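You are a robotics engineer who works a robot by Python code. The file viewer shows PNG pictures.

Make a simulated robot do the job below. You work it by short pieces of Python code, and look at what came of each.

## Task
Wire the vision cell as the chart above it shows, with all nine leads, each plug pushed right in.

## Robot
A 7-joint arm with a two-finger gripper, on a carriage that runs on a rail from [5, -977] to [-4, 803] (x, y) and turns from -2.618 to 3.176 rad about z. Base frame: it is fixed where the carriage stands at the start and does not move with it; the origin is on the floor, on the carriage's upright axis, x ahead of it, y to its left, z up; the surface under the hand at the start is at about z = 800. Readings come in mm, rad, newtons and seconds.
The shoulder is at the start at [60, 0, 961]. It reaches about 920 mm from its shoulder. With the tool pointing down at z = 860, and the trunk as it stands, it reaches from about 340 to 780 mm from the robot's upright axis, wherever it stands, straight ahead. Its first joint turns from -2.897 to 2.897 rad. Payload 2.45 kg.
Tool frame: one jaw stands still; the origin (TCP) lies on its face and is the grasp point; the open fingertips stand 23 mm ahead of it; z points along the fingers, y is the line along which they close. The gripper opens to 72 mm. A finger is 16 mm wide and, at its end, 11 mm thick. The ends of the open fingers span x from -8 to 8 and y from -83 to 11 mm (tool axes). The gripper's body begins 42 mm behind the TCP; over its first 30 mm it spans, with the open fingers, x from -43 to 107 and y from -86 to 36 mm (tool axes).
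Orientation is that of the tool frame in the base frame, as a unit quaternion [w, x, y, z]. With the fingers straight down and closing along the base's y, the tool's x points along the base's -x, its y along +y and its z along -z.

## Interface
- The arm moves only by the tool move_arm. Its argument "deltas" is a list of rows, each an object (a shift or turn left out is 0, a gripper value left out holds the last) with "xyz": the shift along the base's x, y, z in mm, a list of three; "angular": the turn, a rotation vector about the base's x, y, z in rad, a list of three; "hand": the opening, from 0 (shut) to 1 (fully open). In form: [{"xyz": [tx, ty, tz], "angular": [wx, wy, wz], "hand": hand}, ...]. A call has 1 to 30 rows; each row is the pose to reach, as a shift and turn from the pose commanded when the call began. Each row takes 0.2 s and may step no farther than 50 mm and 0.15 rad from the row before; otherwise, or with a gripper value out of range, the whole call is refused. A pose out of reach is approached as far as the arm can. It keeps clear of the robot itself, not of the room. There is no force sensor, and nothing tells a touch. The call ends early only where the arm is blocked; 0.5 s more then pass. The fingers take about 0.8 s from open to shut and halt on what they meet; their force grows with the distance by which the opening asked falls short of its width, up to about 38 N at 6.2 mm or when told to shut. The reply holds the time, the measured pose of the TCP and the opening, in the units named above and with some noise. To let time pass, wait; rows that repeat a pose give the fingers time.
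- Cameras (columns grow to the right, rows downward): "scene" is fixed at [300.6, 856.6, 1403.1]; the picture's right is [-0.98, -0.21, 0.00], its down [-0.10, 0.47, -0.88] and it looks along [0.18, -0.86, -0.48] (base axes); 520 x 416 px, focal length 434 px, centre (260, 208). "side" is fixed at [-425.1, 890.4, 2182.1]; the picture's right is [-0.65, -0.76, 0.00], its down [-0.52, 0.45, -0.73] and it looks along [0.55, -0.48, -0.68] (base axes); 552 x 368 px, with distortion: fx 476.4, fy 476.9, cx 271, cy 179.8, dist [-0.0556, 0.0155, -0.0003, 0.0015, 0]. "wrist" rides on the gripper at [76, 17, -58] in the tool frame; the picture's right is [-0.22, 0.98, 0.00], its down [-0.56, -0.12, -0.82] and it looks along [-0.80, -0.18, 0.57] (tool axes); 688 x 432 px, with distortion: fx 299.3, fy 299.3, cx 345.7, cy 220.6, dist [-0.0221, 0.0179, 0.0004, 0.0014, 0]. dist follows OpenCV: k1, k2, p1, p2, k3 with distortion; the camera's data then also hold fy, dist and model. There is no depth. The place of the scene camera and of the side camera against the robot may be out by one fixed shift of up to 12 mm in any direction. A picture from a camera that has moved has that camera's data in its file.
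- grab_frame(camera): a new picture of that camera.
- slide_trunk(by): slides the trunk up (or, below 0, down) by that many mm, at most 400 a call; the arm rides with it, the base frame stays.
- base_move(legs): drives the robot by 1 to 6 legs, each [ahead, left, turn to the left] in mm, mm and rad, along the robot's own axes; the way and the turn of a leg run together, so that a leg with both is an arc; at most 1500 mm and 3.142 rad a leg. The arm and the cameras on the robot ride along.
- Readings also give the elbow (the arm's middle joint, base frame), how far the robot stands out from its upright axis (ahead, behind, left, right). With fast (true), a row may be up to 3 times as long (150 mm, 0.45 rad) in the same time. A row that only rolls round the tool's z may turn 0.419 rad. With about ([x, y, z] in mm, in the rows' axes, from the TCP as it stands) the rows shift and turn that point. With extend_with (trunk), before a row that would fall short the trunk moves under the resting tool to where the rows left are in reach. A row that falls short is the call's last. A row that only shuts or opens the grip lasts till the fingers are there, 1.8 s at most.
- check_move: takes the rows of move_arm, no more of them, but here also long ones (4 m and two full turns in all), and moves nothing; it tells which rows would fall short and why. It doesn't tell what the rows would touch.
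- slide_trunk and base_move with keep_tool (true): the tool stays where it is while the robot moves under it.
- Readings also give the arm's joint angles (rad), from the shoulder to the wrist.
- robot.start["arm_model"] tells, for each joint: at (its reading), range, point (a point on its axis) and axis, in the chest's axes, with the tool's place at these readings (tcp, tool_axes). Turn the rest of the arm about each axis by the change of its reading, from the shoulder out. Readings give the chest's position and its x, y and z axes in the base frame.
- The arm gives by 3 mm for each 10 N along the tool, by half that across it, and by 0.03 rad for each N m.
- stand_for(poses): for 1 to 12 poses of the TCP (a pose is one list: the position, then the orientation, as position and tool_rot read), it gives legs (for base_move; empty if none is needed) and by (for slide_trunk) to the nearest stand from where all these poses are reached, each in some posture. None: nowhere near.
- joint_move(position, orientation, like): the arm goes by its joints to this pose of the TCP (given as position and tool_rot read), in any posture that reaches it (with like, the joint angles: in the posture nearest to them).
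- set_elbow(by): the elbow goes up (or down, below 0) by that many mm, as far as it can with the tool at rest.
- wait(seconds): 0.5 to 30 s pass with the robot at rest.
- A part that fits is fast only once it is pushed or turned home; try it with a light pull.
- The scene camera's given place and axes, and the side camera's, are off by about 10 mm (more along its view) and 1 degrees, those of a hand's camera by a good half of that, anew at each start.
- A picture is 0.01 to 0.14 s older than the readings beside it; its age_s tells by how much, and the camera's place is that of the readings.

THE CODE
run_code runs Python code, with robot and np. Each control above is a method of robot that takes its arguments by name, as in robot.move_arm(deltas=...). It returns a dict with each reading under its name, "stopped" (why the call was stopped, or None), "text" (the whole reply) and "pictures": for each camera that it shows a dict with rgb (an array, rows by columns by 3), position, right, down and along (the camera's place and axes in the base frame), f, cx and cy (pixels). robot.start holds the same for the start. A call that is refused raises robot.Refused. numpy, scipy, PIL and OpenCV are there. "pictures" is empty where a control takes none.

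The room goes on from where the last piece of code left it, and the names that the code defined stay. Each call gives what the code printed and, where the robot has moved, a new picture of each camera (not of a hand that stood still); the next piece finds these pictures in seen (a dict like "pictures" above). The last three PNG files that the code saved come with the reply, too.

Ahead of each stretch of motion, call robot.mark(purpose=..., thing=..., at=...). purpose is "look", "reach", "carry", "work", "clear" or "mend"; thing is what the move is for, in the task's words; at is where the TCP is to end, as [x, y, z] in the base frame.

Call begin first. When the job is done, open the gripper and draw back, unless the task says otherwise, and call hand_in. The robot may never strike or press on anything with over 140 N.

Request:
begin()

```text
The code runs in /workdir/runs/start0.
t: 0.0
position: [399.5, -232.5, 1125.0]
tool_rot: [0.0, 0.0, 1.0, 0.0]
width: 72.1
joint angles: [0.047, 0.15, -0.632, 1.724, -0.36, 1.543, -1.152]
elbow: [152.2, -25.1, 1358.8]
trunk travel left (down, up): [-444.0, 146.0]
robot x, y, heading: [-1.5, -1.8, 0.003]
stands out: [461.0, 228.0, 1014.0, 1187.0]
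chest position: [-0.1, 1.3, 961.1]
chest axes: [[1.0, 0.0, 0.0], [0.0, 1.0, 0.0], [0.0, 0.0, 1.0]]
at 0 s; pictures: scene, wrist, side
```

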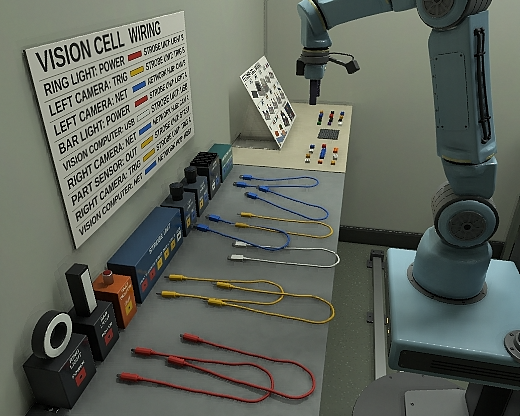

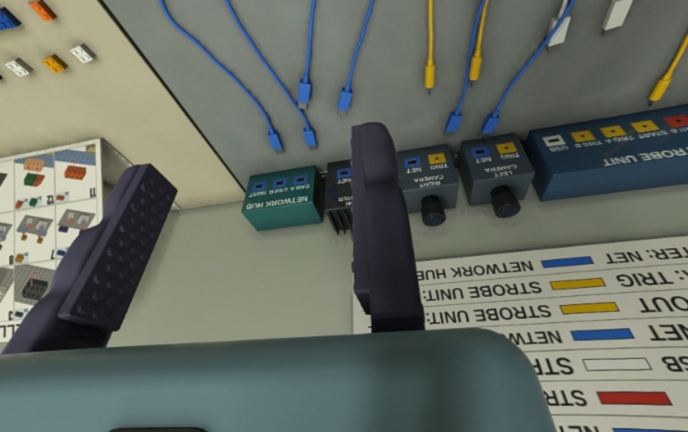

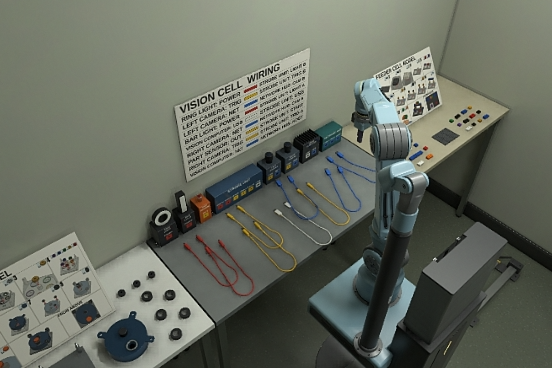

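```python
import cv2, json
from PIL import Image
st=robot.start
print(st.keys())
for k,v in st.items():
    if k not in('pictures',): print(k, v)
for c,p in st['pictures'].items():
    print(c,{k:(v if k!='rgb' else v.shape) for k,v in p.items()})
def save(img,name,scale=1,crop=None):
    a=img
    if crop is not None:
        x0,y0,x1,y1=crop; a=a[y0:y1,x0:x1]
    if scale!=1: a=cv2.resize(a,None,fx=scale,fy=scale,interpolation=cv2.INTER_CUBIC)
    Image.fromarray(a).save(name)
P=st['pictures']
save(P['scene']['rgb'],'a.png',5,(10,0,210,260))
save(P['side']['rgb'],'b.png',5,(140,40,390,310))
save(P['wrist']['rgb'][::-1,::-1].copy(),'c.png',2)
```

```text
dict_keys(['stopped', 'text', 't', 'position', 'tool_rot', 'width', 'joint angles', 'elbow', 'trunk travel left (down, up)', 'robot x, y, heading', 'stands out', 'chest position', 'chest axes', 'pictures', 'arm_model'])
stopped None
text t: 0.0
position: [399.5, -232.5, 1125.0]
tool_rot: [0.0, 0.0, 1.0, 0.0]
width: 72.1
joint angles: [0.047, 0.15, -0.632, 1.724, -0.36, 1.543, -1.152]
elbow: [152.2, -25.1, 1358.8]
trunk travel left (down, up): [-444.0, 146.0]
robot x, y, heading: [-1.5, -1.8, 0.003]
stands out: [461.0, 228.0, 1014.0, 1187.0]
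chest position: [-0.1, 1.3, 961.1]
chest axes: [[1.0, 0.0, 0.0], [0.0, 1.0, 0.0], [0.0, 0.0, 1.0]]
t 0.0
position [399.5, -232.5, 1125.0]
tool_rot [0.0, 0.0, 1.0, 0.0]
width 72.1
joint angles [0.047, 0.15, -0.632, 1.724, -0.36, 1.543, -1.152]
elbow [152.2, -25.1, 1358.8]
trunk travel left (down, up) [-444.0, 146.0]
robot x, y, heading [-1.5, -1.8, 0.003]
stands out [461.0, 228.0, 1014.0, 1187.0]
chest position [-0.1, 1.3, 961.1]
chest axes [[1.0, 0.0, 0.0], [0.0, 1.0, 0.0], [0.0, 0.0, 1.0]]
arm_model {'at': [0.04765, 0.1508, -0.63181, 1.72456, -0.36024, 1.5427, -1.15157], 'range': [[-2.86234, 2.86234], [-1.46608, 2.05949], [-2.56563, 2.56563], [0.03491, 2.56563], [-2.86234, 2.86234], [-2.86234, 2.86234], [-3.00197, 3.00197]], 'point': [[60.0, 0.0, -168.4], [60.0, 0.0, 0.0], [78.3, -0.9, 120.4], [150.3, -26.9, 396.6], [236.9, -95.1, 405.2], [399.3, -231.6, 345.4], [399.3, -231.6, 275.4]], 'axis': [[0.0, 0.0, -1.0], [0.0475, 0.9989, 0.0], [0.15, -0.0071, 0.9887], [0.6216, 0.7783, -0.0887], [0.7368, -0.6193, -0.2712], [0.791, 0.3524, -0.5001], [0.0, 0.0, -1.0]], 'slides': [False, False, False, False, False, False, False], 'tcp': [399.3, -231.6, 163.8], 'tool_axes': [[-1.0, 0.0, 0.0], [0.0, 1.0, 0.0], [0.0, 0.0, -1.0]]}
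scene {'position': array([ 300.6,  856.6, 1403.1]), 'right': array([-0.9781, -0.2082,  0.    ]), 'down': array([-0.1005,  0.4721, -0.8758]), 'along': array([ 0.1823, -0.8566, -0.4827]), 'f': 434.4, 'cx': 260.0, 'cy': 208.0, 'age_s': 0.063, 'rgb': (416, 520, 3)}
wrist {'position': array([ 324.2, -215.5, 1182.8]), 'right': array([2.175e-01, 9.760e-01, 1.000e-04]), 'down': array([ 0.5594, -0.1248,  0.8195]), 'along': array([ 0.7999, -0.1782, -0.5731]), 'f': 299.3, 'cx': 345.7, 'cy': 220.6, 'fy': 299.3, 'dist': array([-0.0221,  0.0179,  0.0004,  0.0014,  0.    ]), 'model': 'radial', 'age_s': 0.037, 'rgb': (432, 688, 3)}
side {'position': array([-425.1,  890.4, 2182.1]), 'right': array([-0.6542, -0.7563,  0.    ]), 'down': array([-0.5172,  0.4474, -0.7296]), 'along': array([ 0.5518, -0.4774, -0.6838]), 'f': 476.4, 'cx': 271.0, 'cy': 179.8, 'fy': 476.9, 'dist': array([-0.0556,  0.0155, -0.0003,  0.0015,  0.    ]), 'model': 'radial', 'age_s': 0.103, 'rgb': (368, 552, 3)}
at 0 s; pictures: a.png, b.png, c.png
```

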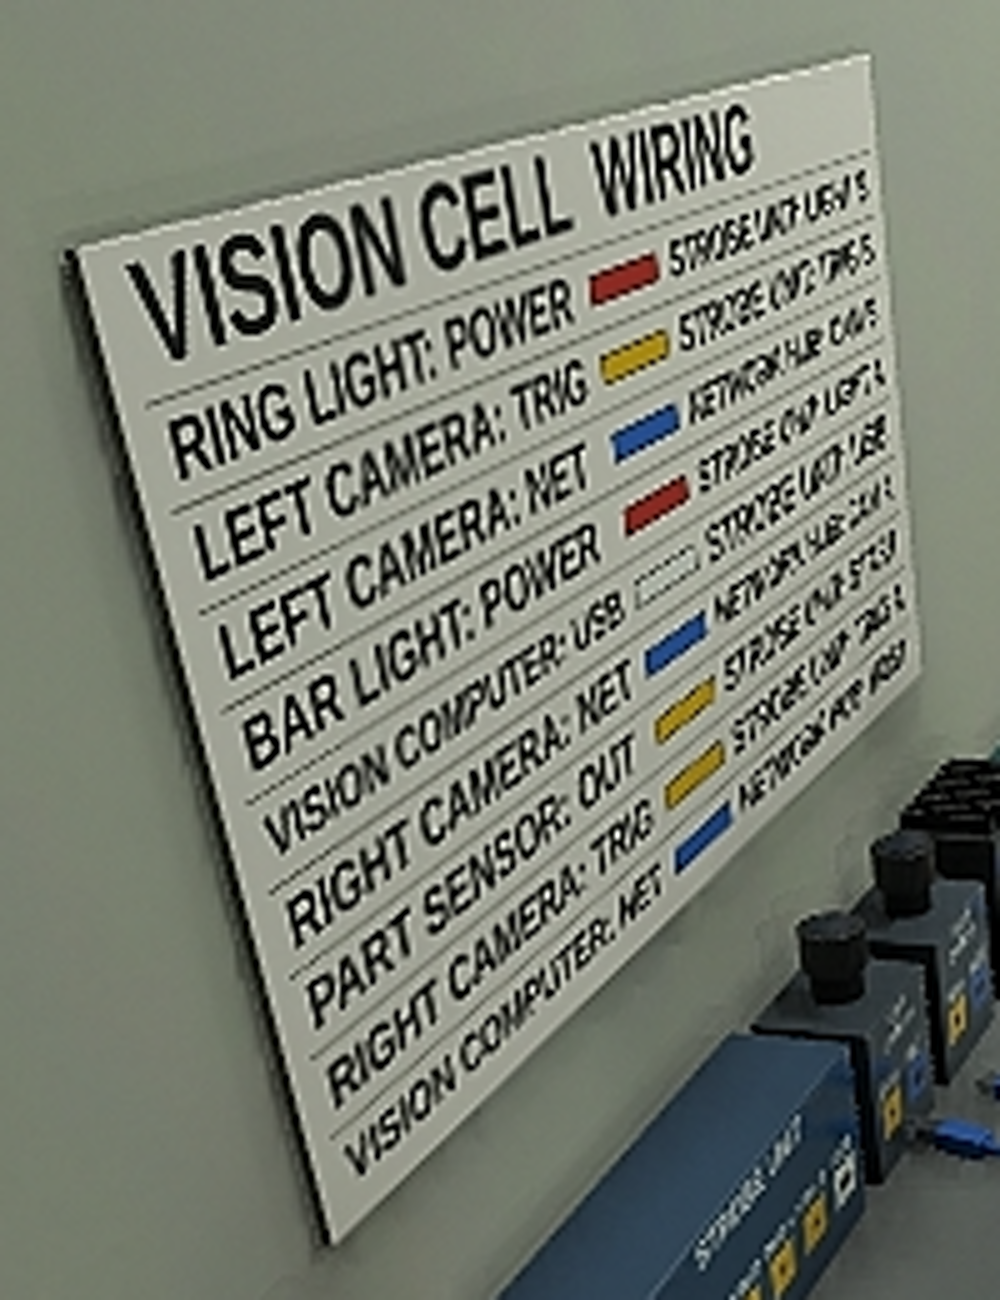

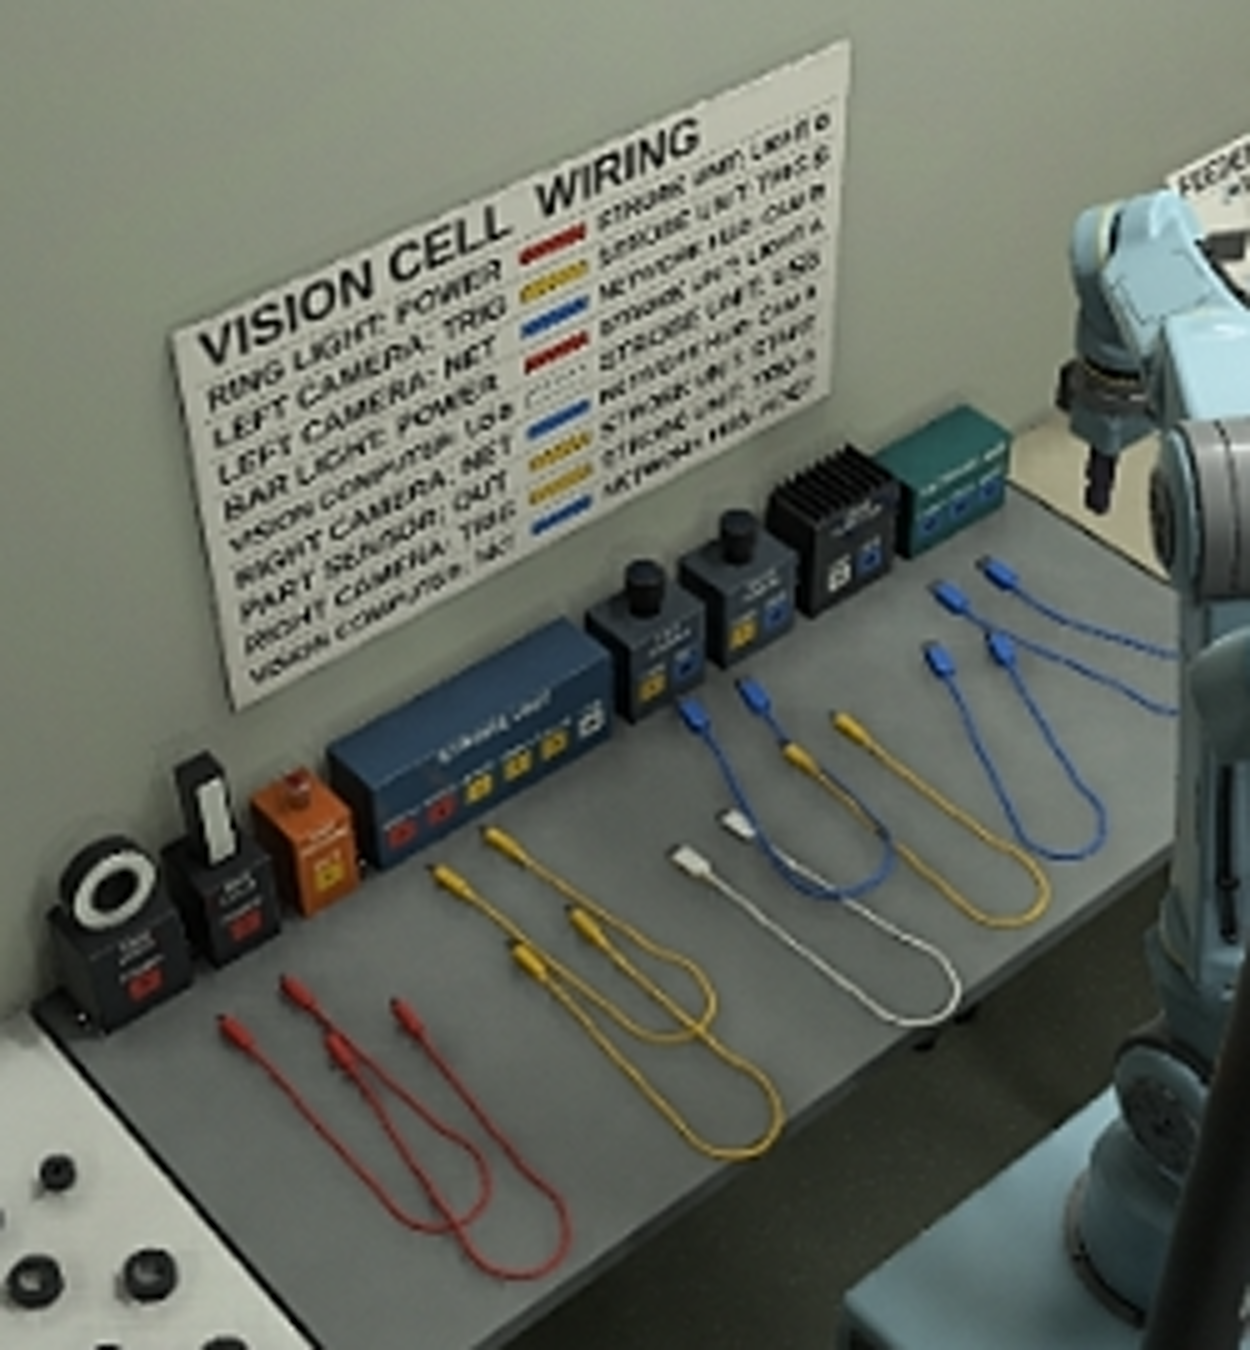

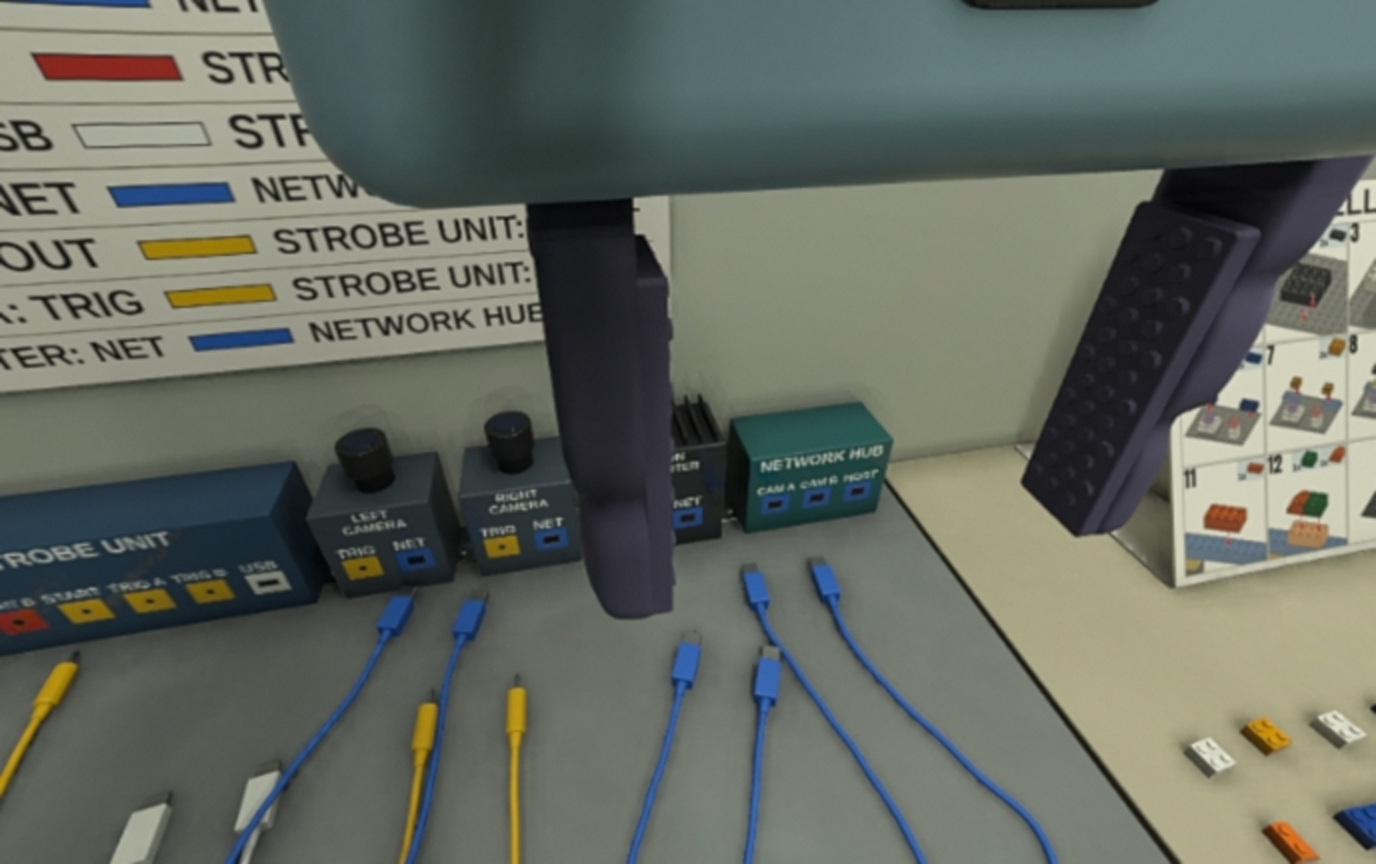

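```python
from scipy.spatial.transform import Rotation as Rot
def grab(cam,n=1):
    ims=[];p=None
    for i in range(n):
        r=robot.grab_frame(camera=cam); p=r['pictures'][cam]; ims.append(p['rgb'].astype(float))
    p=dict(p); p['rgb']=np.clip(np.mean(ims,0)+.5,0,255).astype(np.uint8); p['r']={k:v for k,v in r.items() if k!='pictures'}
    return p
def Kd(p):
    K=np.array([[p['f'],0,p['cx']],[0,p.get('fy',p['f']),p['cy']],[0,0,1.]])
    return K,np.array(p.get('dist',np.zeros(5)),float)
def Rc(p):
    M=np.array([p['right'],p['down'],p['along']],float).T
    u,s,vt=np.linalg.svd(M); return u@vt
def ray(p,uv):
    K,d=Kd(p); n=cv2.undistortPoints(np.array(uv,float).reshape(-1,1,2),K,d).reshape(-1,2)
    v=np.c_[n,np.ones(len(n))]@Rc(p).T
    return v/np.linalg.norm(v,axis=1)[:,None]
def proj(p,X):
    K,d=Kd(p); X=np.array(X,float).reshape(-1,3); c=(X-p['position'])@Rc(p)
    return cv2.projectPoints(c,np.zeros(3),np.zeros(3),K,d)[0].reshape(-1,2)
def onplane(p,uv,val,ax=2):
    v=ray(p,uv); t=(val-p['position'][ax])/v[:,ax]; return p['position']+v*t[:,None]
def tri(obs):
    A=np.zeros((3,3));b=np.zeros(3)
    for p,uv in obs:
        v=ray(p,uv)[0]; M=np.eye(3)-np.outer(v,v); A+=M; b+=M@p['position']
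    X=np.linalg.solve(A,b)
    return X,[np.round(proj(p,X)[0]-np.array(uv),1) for p,uv in obs]
S0=grab('scene',8); D0=grab('side',8); W0=grab('wrist',8)
print(W0['r'])
def ortho(p,x0,x1,y0,y1,z,s=1.5):
    xs=np.arange(x1,x0,-1/s); ys=np.arange(y1,y0,-1/s)
    Y,X=np.meshgrid(ys,xs); uv=proj(p,np.c_[X.ravel(),Y.ravel(),np.full(X.size,z)]).reshape(X.shape+(2,)).astype(np.float32)
    im=cv2.remap(p['rgb'],uv[...,0],uv[...,1],cv2.INTER_CUBIC)
    for y in range(int(np.ceil(y0/100)*100),int(y1),100):
        c=int((y1-y)*s); cv2.line(im,(c,0),(c,10),(255,255,255),1); cv2.putText(im,str(y),(c+2,22),0,.45,(255,255,255),1)
    for x in range(int(np.ceil(x0/50)*50),int(x1),50):
        r=int((x1-x)*s); cv2.line(im,(0,r),(10,r),(255,255,255),1); cv2.putText(im,str(x),(12,r+4),0,.45,(255,255,255),1)
    return im
save(ortho(S0,250,800,-500,600,803,1.3),'a.png')
save(ortho(D0,250,800,-500,600,803,1.3),'b.png')
save(ortho(W0,250,800,-500,600,803,1.3),'c.png')
```

```text
{'stopped': None, 'text': 'taken', 'taken': ''}
at 0 s; pictures: a.png, b.png, c.png
```

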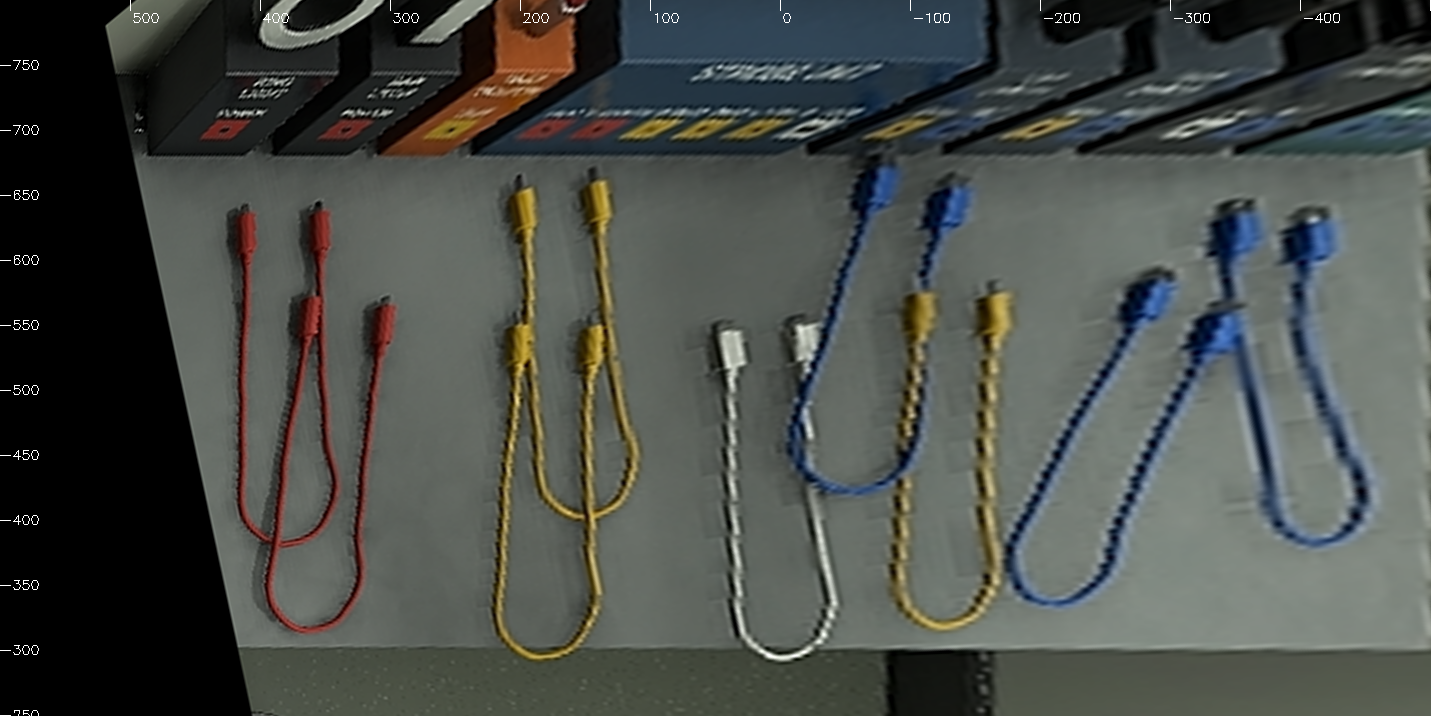

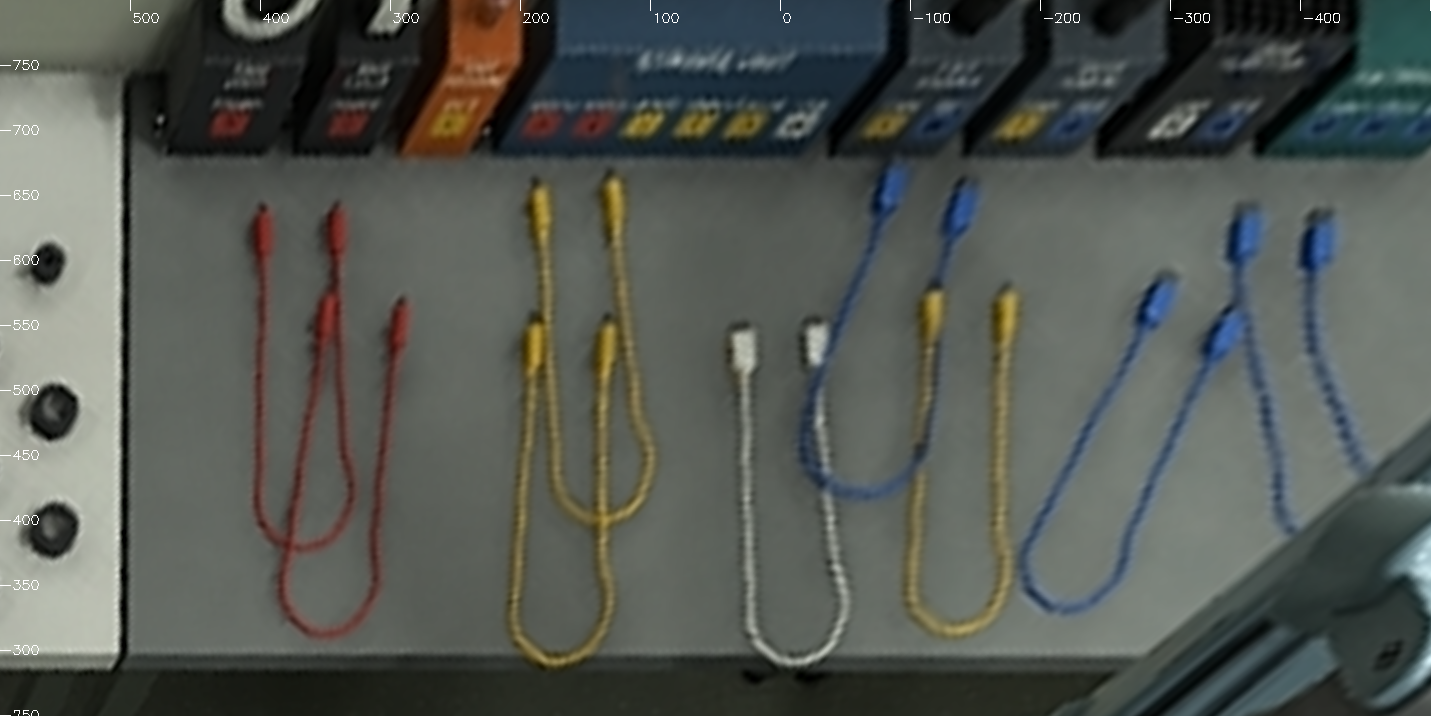

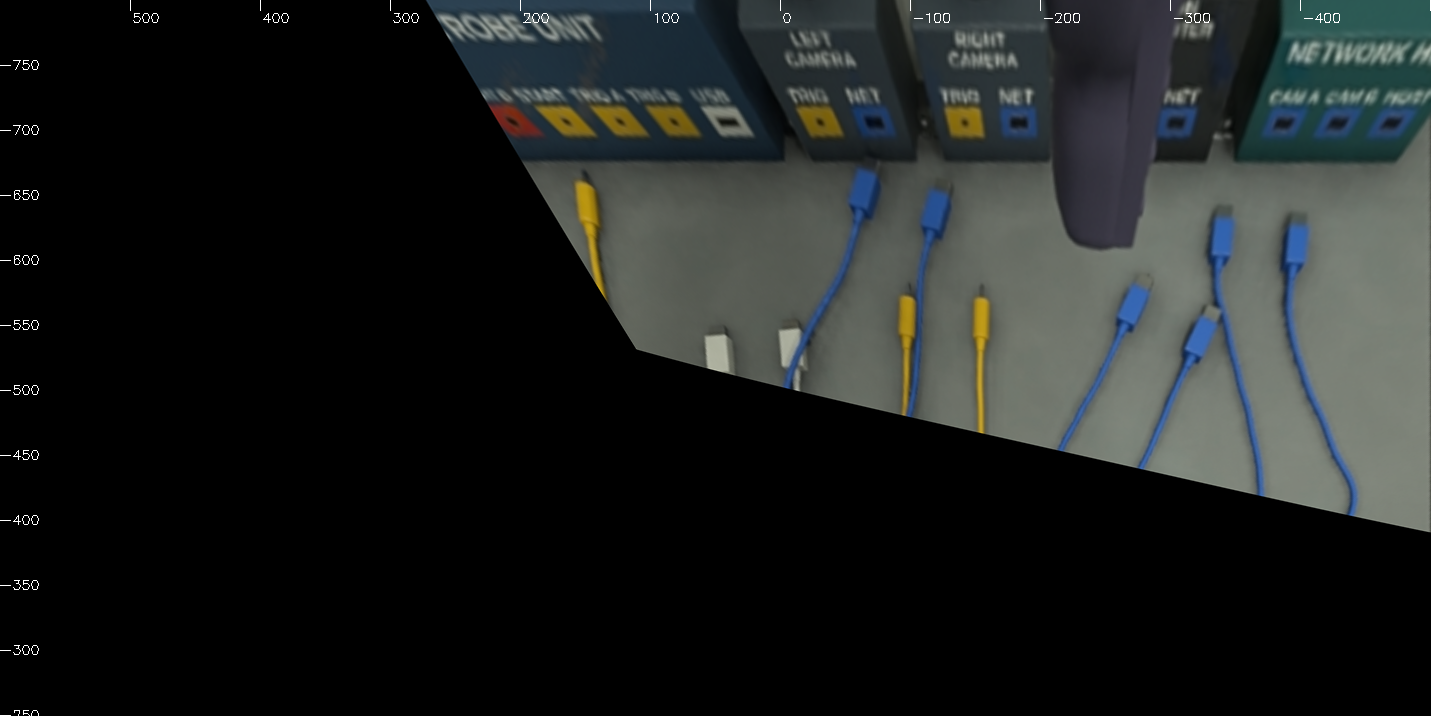

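```python
def front(p,x,y0,y1,z0,z1,s=1.5,step=50):
    zs=np.arange(z1,z0,-1/s); ys=np.arange(y1,y0,-1/s)
    Y,Z=np.meshgrid(ys,zs); uv=proj(p,np.c_[np.full(Y.size,x),Y.ravel(),Z.ravel()]).reshape(Y.shape+(2,)).astype(np.float32)
    im=cv2.remap(p['rgb'],uv[...,0],uv[...,1],cv2.INTER_CUBIC)
    for y in range(int(np.ceil(y0/step)*step),int(y1),step):
        c=int((y1-y)*s); cv2.line(im,(c,0),(c,10),(255,255,255),1); cv2.putText(im,str(y),(c+2,22),0,.4,(255,255,255),1)
    for z in range(int(np.ceil(z0/20)*20),int(z1),20):
        r=int((z1-z)*s); cv2.line(im,(0,r),(10,r),(255,255,255),1); cv2.putText(im,str(z),(12,r+4),0,.4,(255,255,255),1)
    return im
save(np.vstack([front(p,680,-520,520,780,960,1.5) for p in (S0,D0,W0)]),'a.png')
save(np.vstack([front(p,755,-330,330,900,1330,1.5) for p in (S0,D0)]),'b.png')
save(S0['rgb'],'c.png',4,(10,130,360,416))
```

```text
at 0 s; pictures: a.png, b.png, c.png
```

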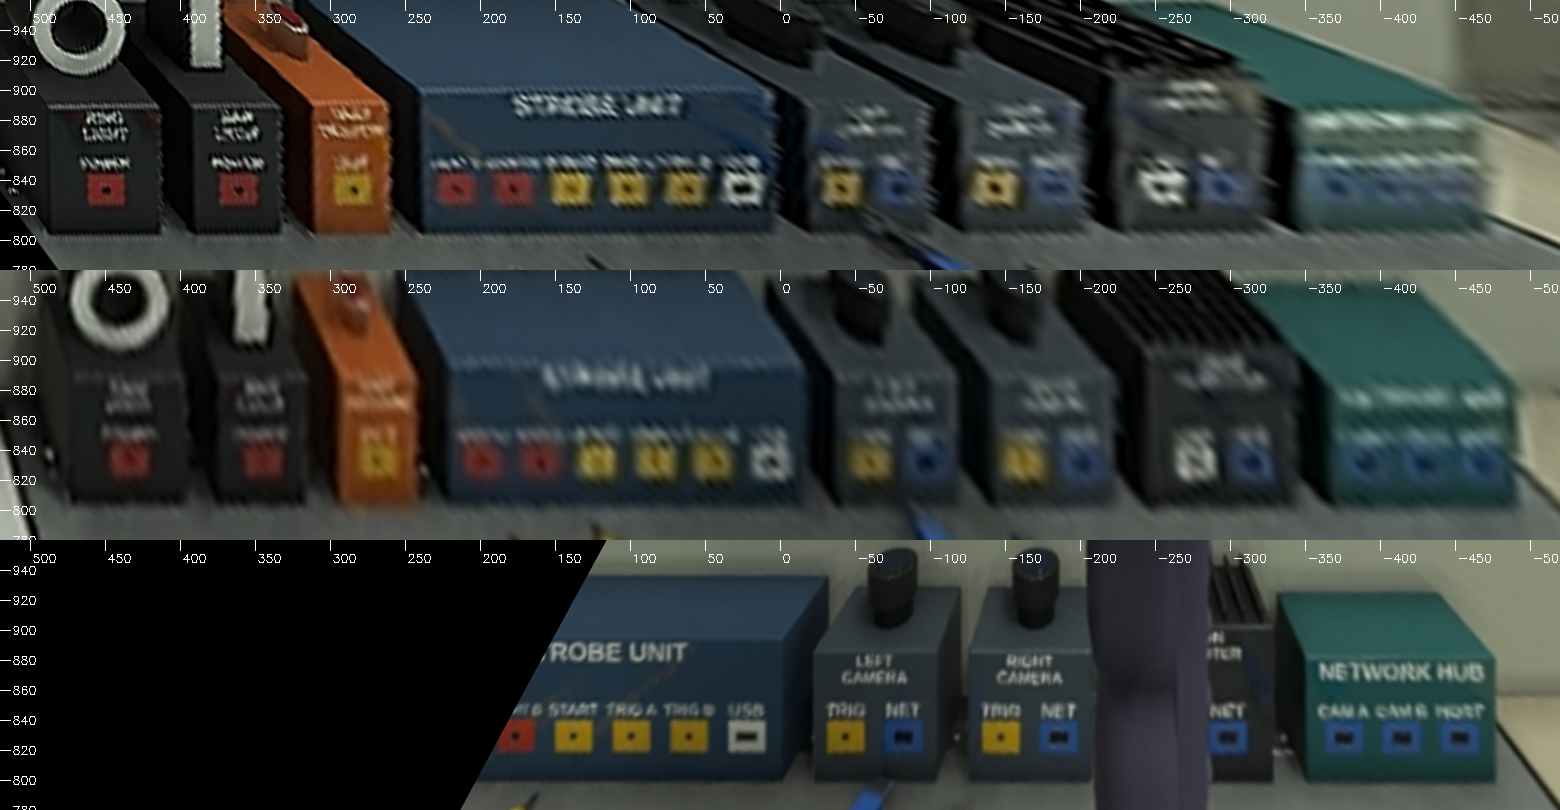

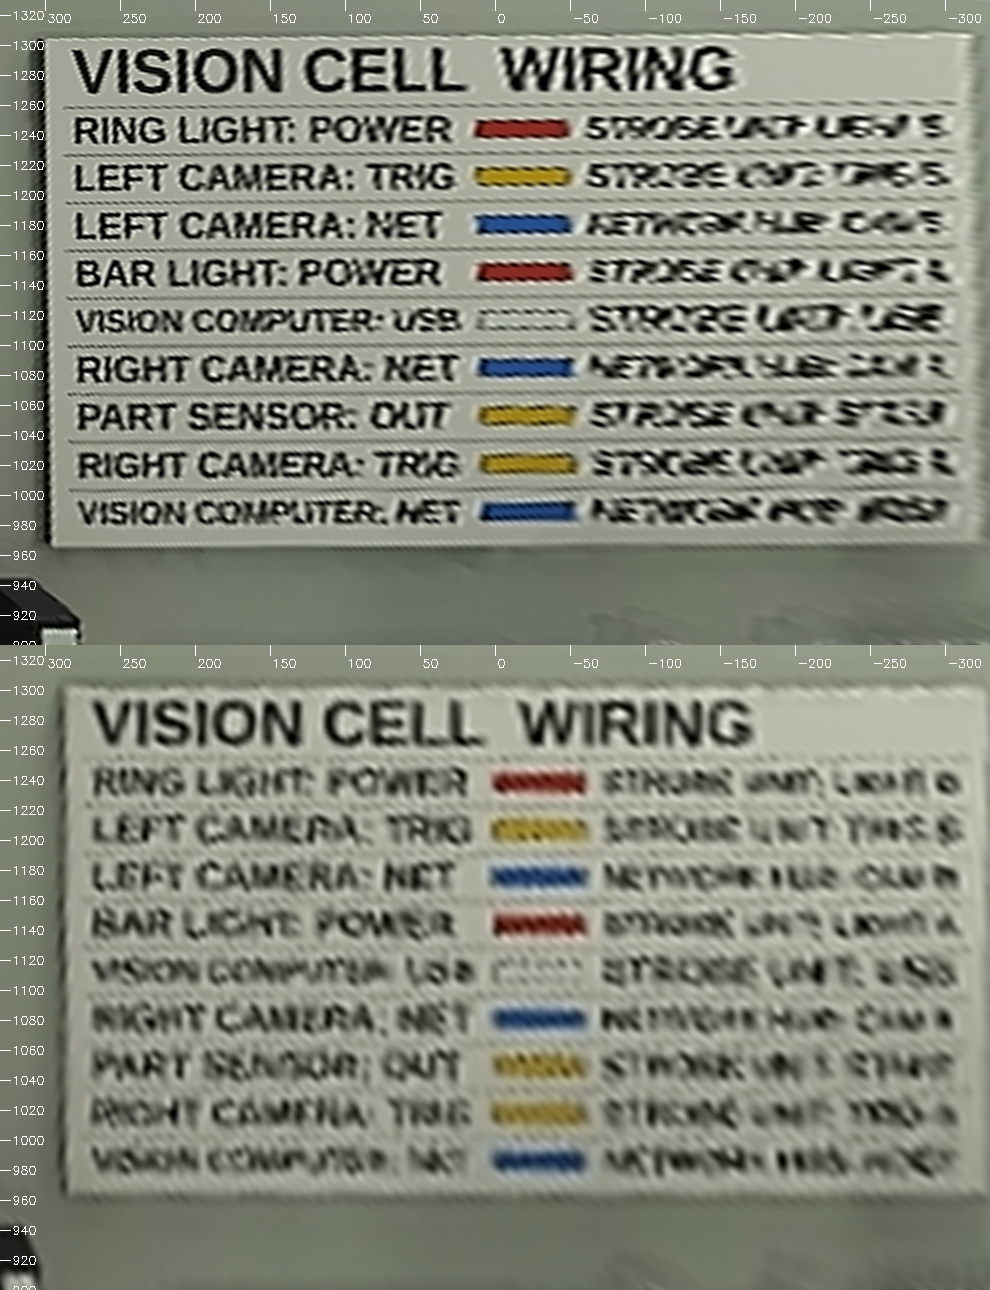

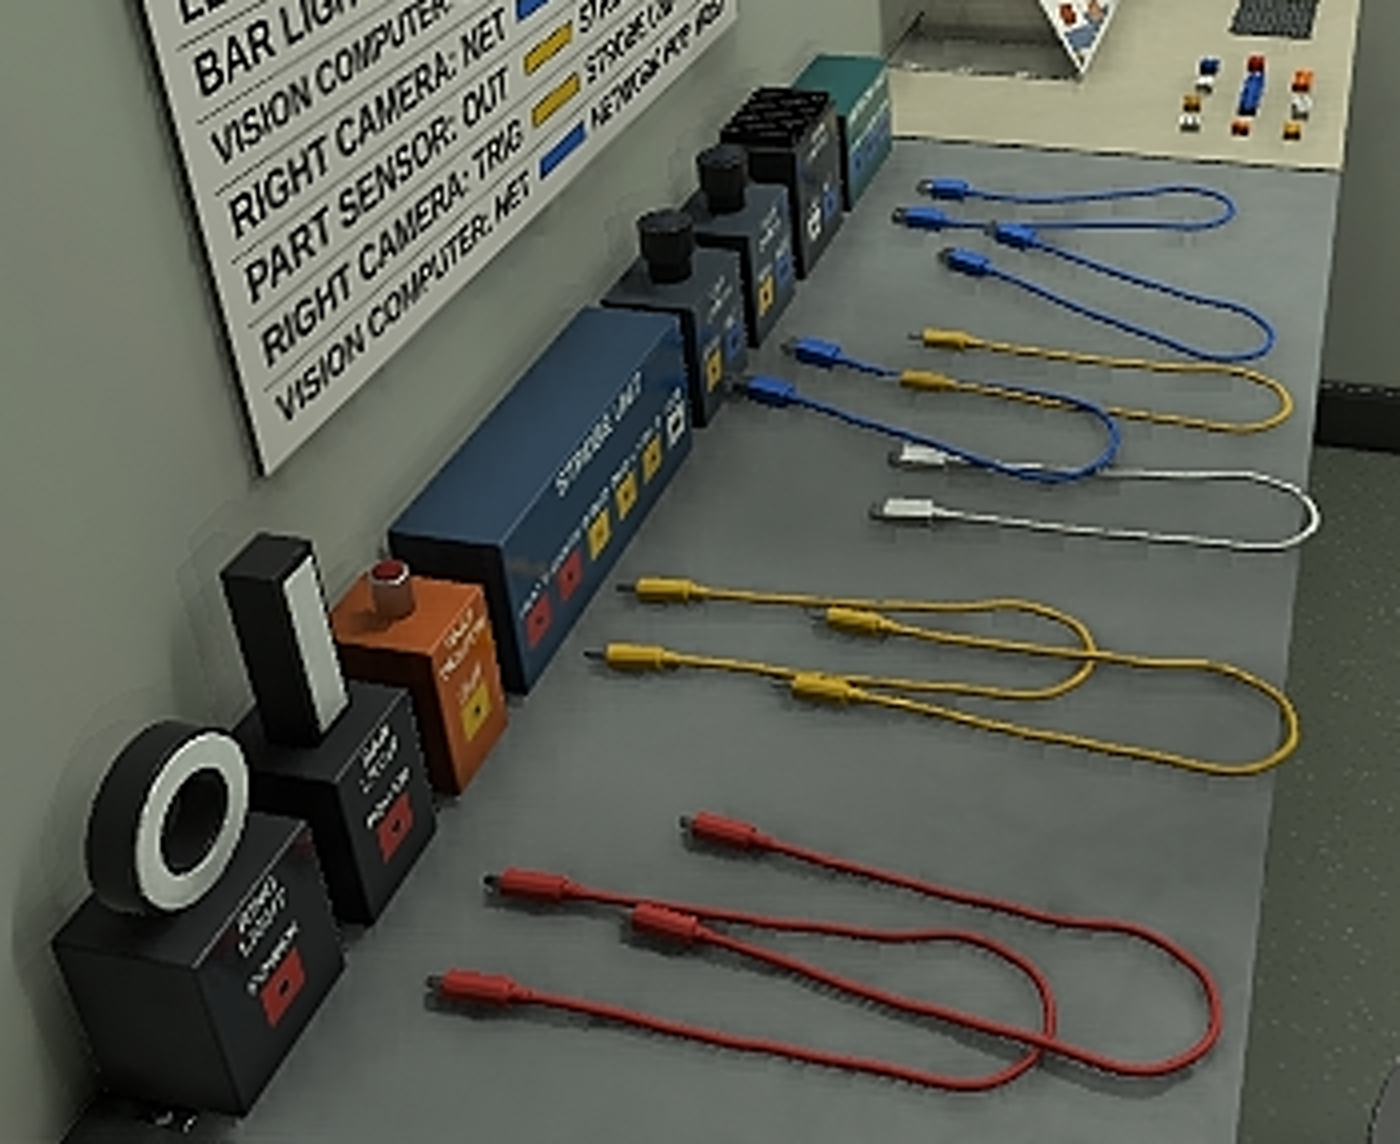

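```python
def plane_y(p,y,x0,x1,z0,z1,s=4,step=20,org=(0,0)):
    zs=np.arange(z1,z0,-1/s); xs=np.arange(x0,x1,1/s)
    X,Z=np.meshgrid(xs,zs); uv=proj(p,np.c_[X.ravel()+org[0],np.full(X.size,y),Z.ravel()+org[1]]).reshape(X.shape+(2,)).astype(np.float32)
    im=cv2.remap(p['rgb'],uv[...,0],uv[...,1],cv2.INTER_CUBIC)
    im=np.clip((im/255.)**.6*255,0,255).astype(np.uint8)
    for x in range(int(np.ceil(x0/step)*step),int(x1),step):
        c=int((x-x0)*s); cv2.line(im,(c,0),(c,10),(255,255,255),1); cv2.putText(im,str(x),(c+2,22),0,.4,(255,255,255),1)
    for z in range(int(np.ceil(z0/step)*step),int(z1),step):
        r=int((z1-z)*s); cv2.line(im,(0,r),(10,r),(255,255,255),1); cv2.putText(im,str(z),(12,r+4),0,.4,(255,255,255),1)
    return im
save(plane_y(S0,-232.5+10,-160,100,-60,220,4,20,(399.5,1125)),'a.png')
def gam(im,g=.6): return np.clip((im/255.)**g*255,0,255).astype(np.uint8)
im=cv2.resize(gam(W0['rgb'],.5),None,fx=2,fy=2,interpolation=cv2.INTER_CUBIC)
T0=np.array([399.5,-232.5,1125.]);R0=np.diag([-1,1,-1.])
for yy in (0,11,-72,-83):
  for xx in (-8,8):
    for zz in (23,0,-20):
        uv=proj(W0,T0+R0@np.array([xx,yy,zz]))[0]; cv2.circle(im,tuple(int(v) for v in (uv*2+.5)),3,(255,0,0) if xx>0 else (0,255,0),-1)
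save(im,'b.png')
save(gam(W0['rgb'],.7)[::-1,::-1].copy(),'c.png',5,(160,260,440,432))
print([m for m in dir(robot) if not m.startswith('_')])
```

```text
['Refused', 'start']
at 0 s; pictures: a.png, b.png, c.png
```

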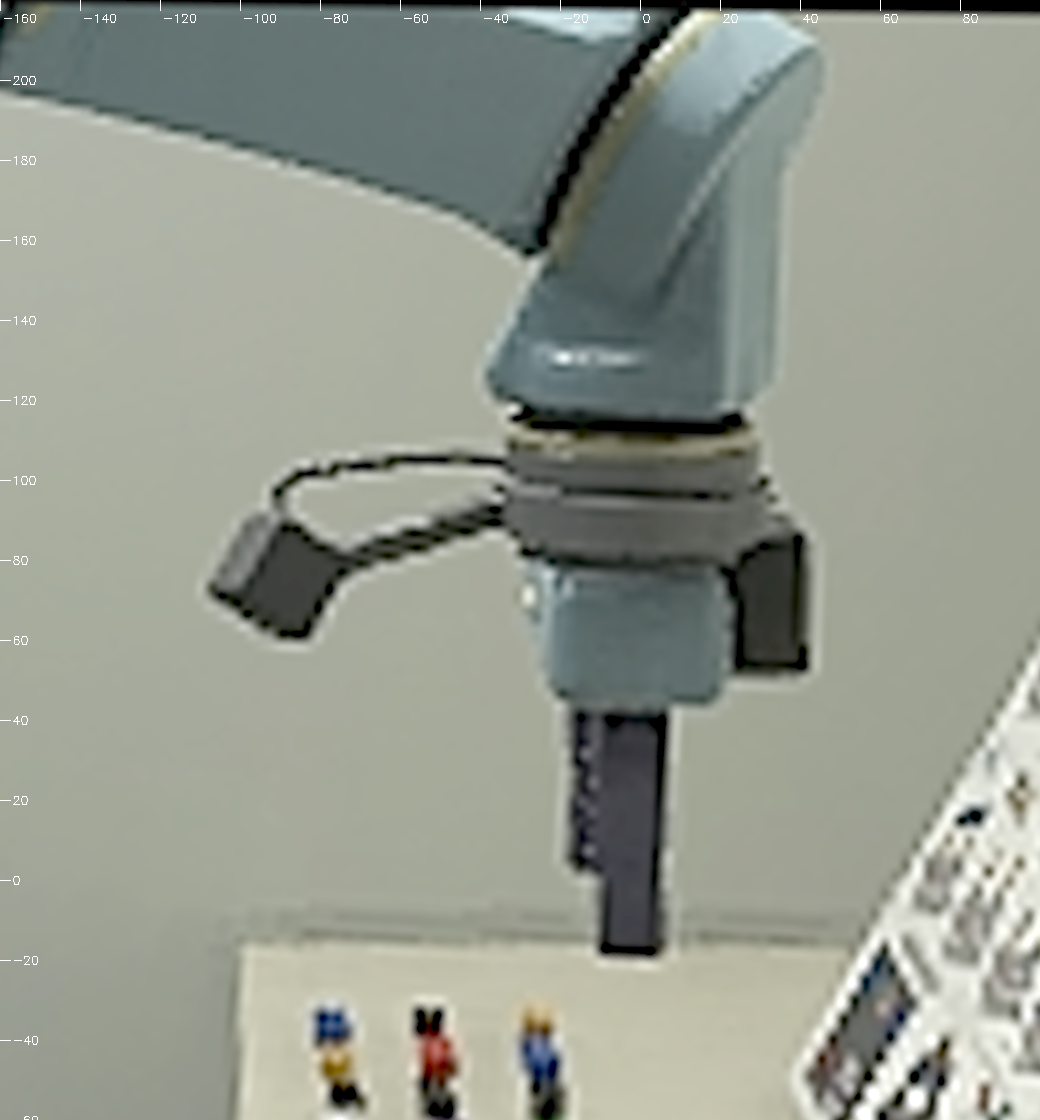

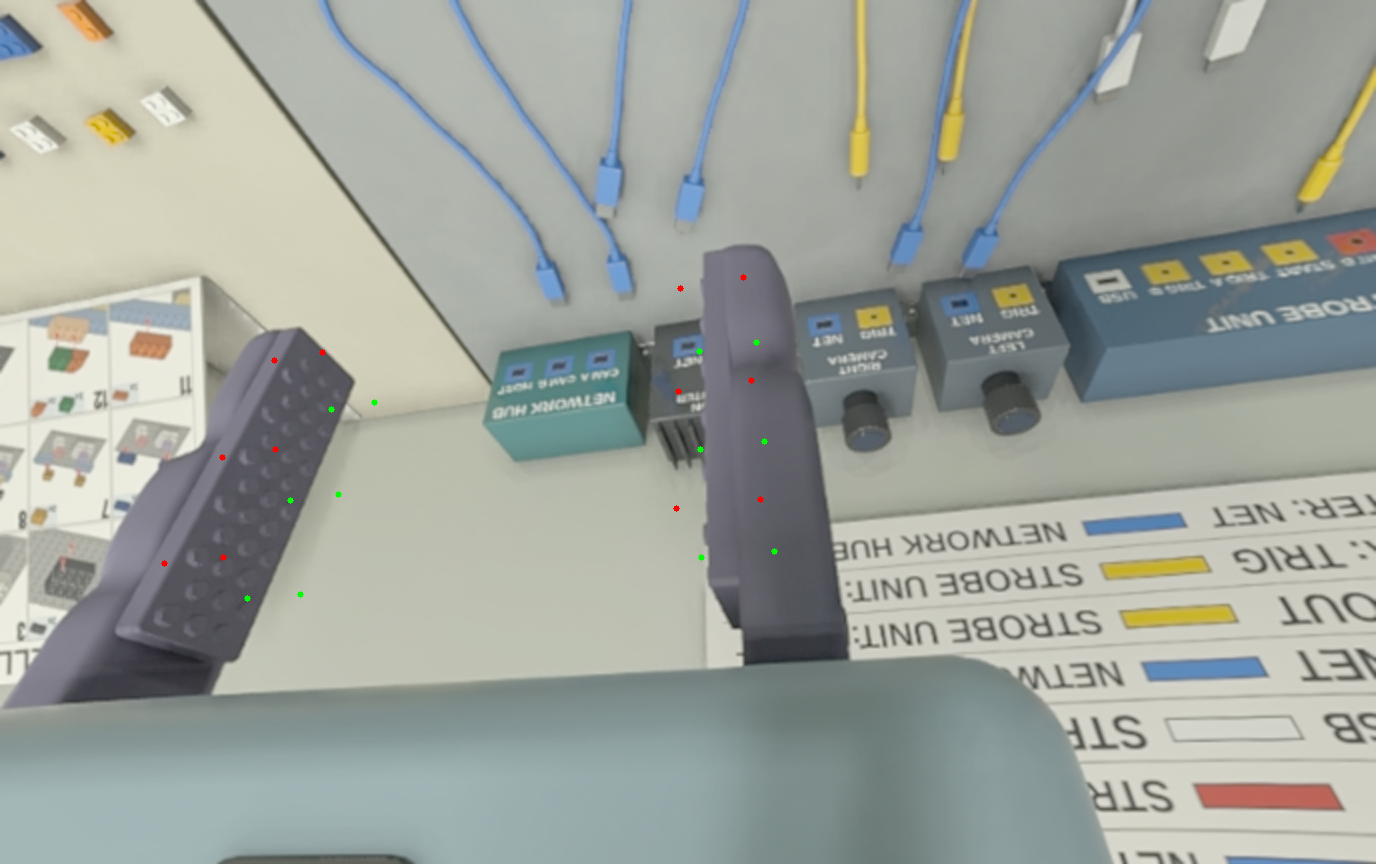

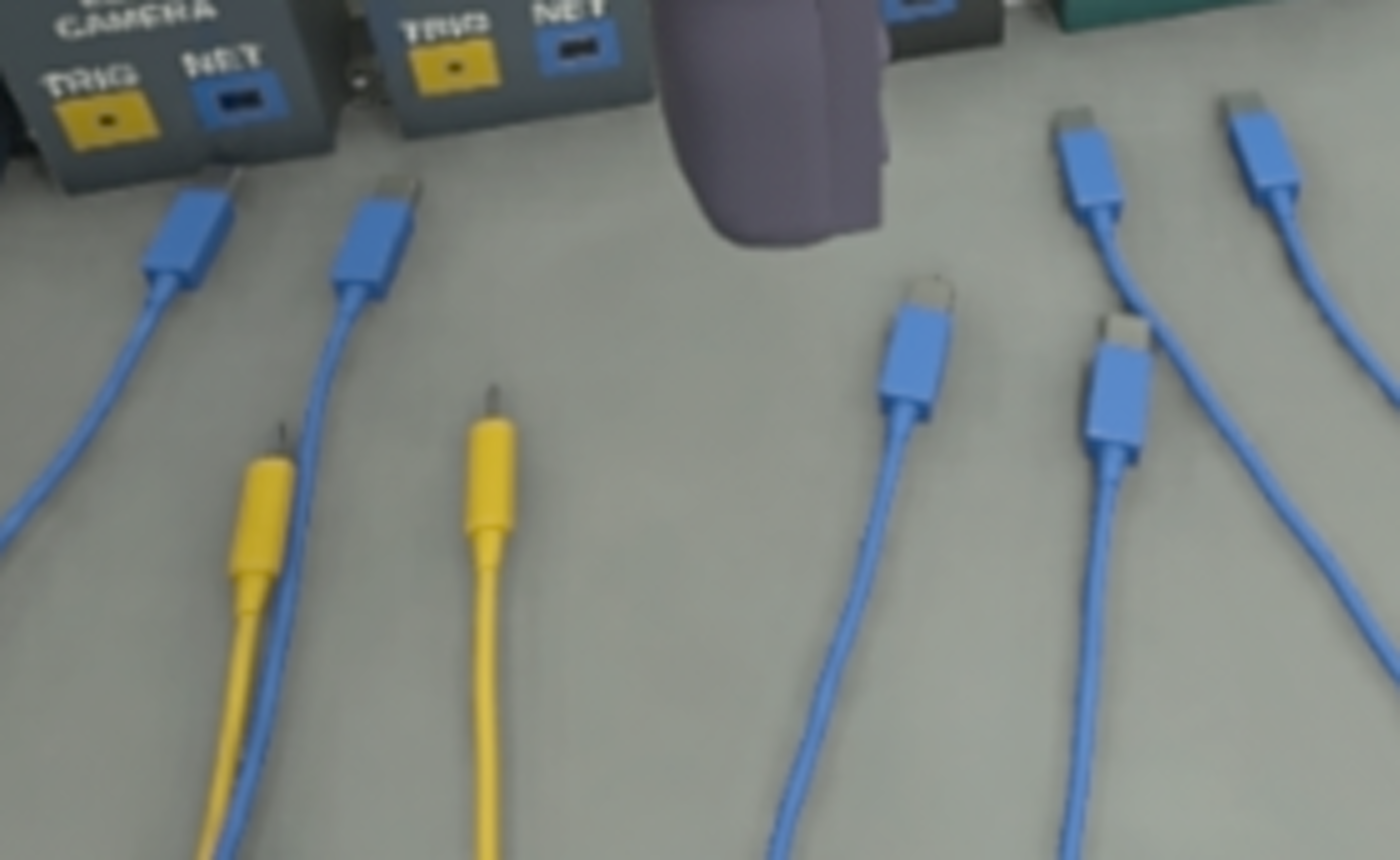

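```python
def zoom(im,x0,y0,x1,y1,s,g=.6,step=10,pts=None,flip=False):
    a=cv2.resize(gam(im[y0:y1,x0:x1],g),None,fx=s,fy=s,interpolation=cv2.INTER_CUBIC)
    if pts is not None:
        for u,v in np.array(pts).reshape(-1,2):
            cv2.circle(a,(int(((u-x0+.5)*s-.5)*16),int(((v-y0+.5)*s-.5)*16)),32,(255,0,0),-1,cv2.LINE_AA,4)
    H,Wd=a.shape[:2]
    if flip: a=a[::-1,::-1].copy()
    for u in range(int(np.ceil(x0/step)*step),x1,step):
        c=int((u-x0+.5)*s); c=Wd-1-c if flip else c
        cv2.line(a,(c,0),(c,8),(255,255,0),1); cv2.putText(a,str(u),(c-10,20),0,.35,(255,255,0),1)
    for v in range(int(np.ceil(y0/step)*step),y1,step):
        r=int((v-y0+.5)*s); r=H-1-r if flip else r
        cv2.line(a,(0,r),(8,r),(255,255,0),1); cv2.putText(a,str(v),(10,r+4),0,.35,(255,255,0),1)
    return a
save(zoom(W0['rgb'],40,150,200,350,6,.45),'a.png')
save(zoom(W0['rgb'],330,110,440,340,6,.45),'b.png')
for i in range(4):
    p=robot.grab_frame(camera='wrist')['pictures']['wrist']; print(p['position'],p['right'],p['down'],p['along'])
```

```text
[ 324.2 -215.5 1182.8] [2.175e-01 9.760e-01 1.000e-04] [ 0.5594 -0.1248  0.8195] [ 0.7999 -0.1782 -0.5731]
[ 324.2 -215.5 1182.8] [2.175e-01 9.760e-01 1.000e-04] [ 0.5594 -0.1248  0.8195] [ 0.7999 -0.1782 -0.5731]
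[ 324.2 -215.5 1182.8] [2.175e-01 9.760e-01 1.000e-04] [ 0.5594 -0.1248  0.8195] [ 0.7999 -0.1782 -0.5731]
[ 324.2 -215.5 1182.8] [2.175e-01 9.760e-01 1.000e-04] [ 0.5594 -0.1248  0.8195] [ 0.7999 -0.1782 -0.5731]
at 0 s; pictures: a.png, b.png
```

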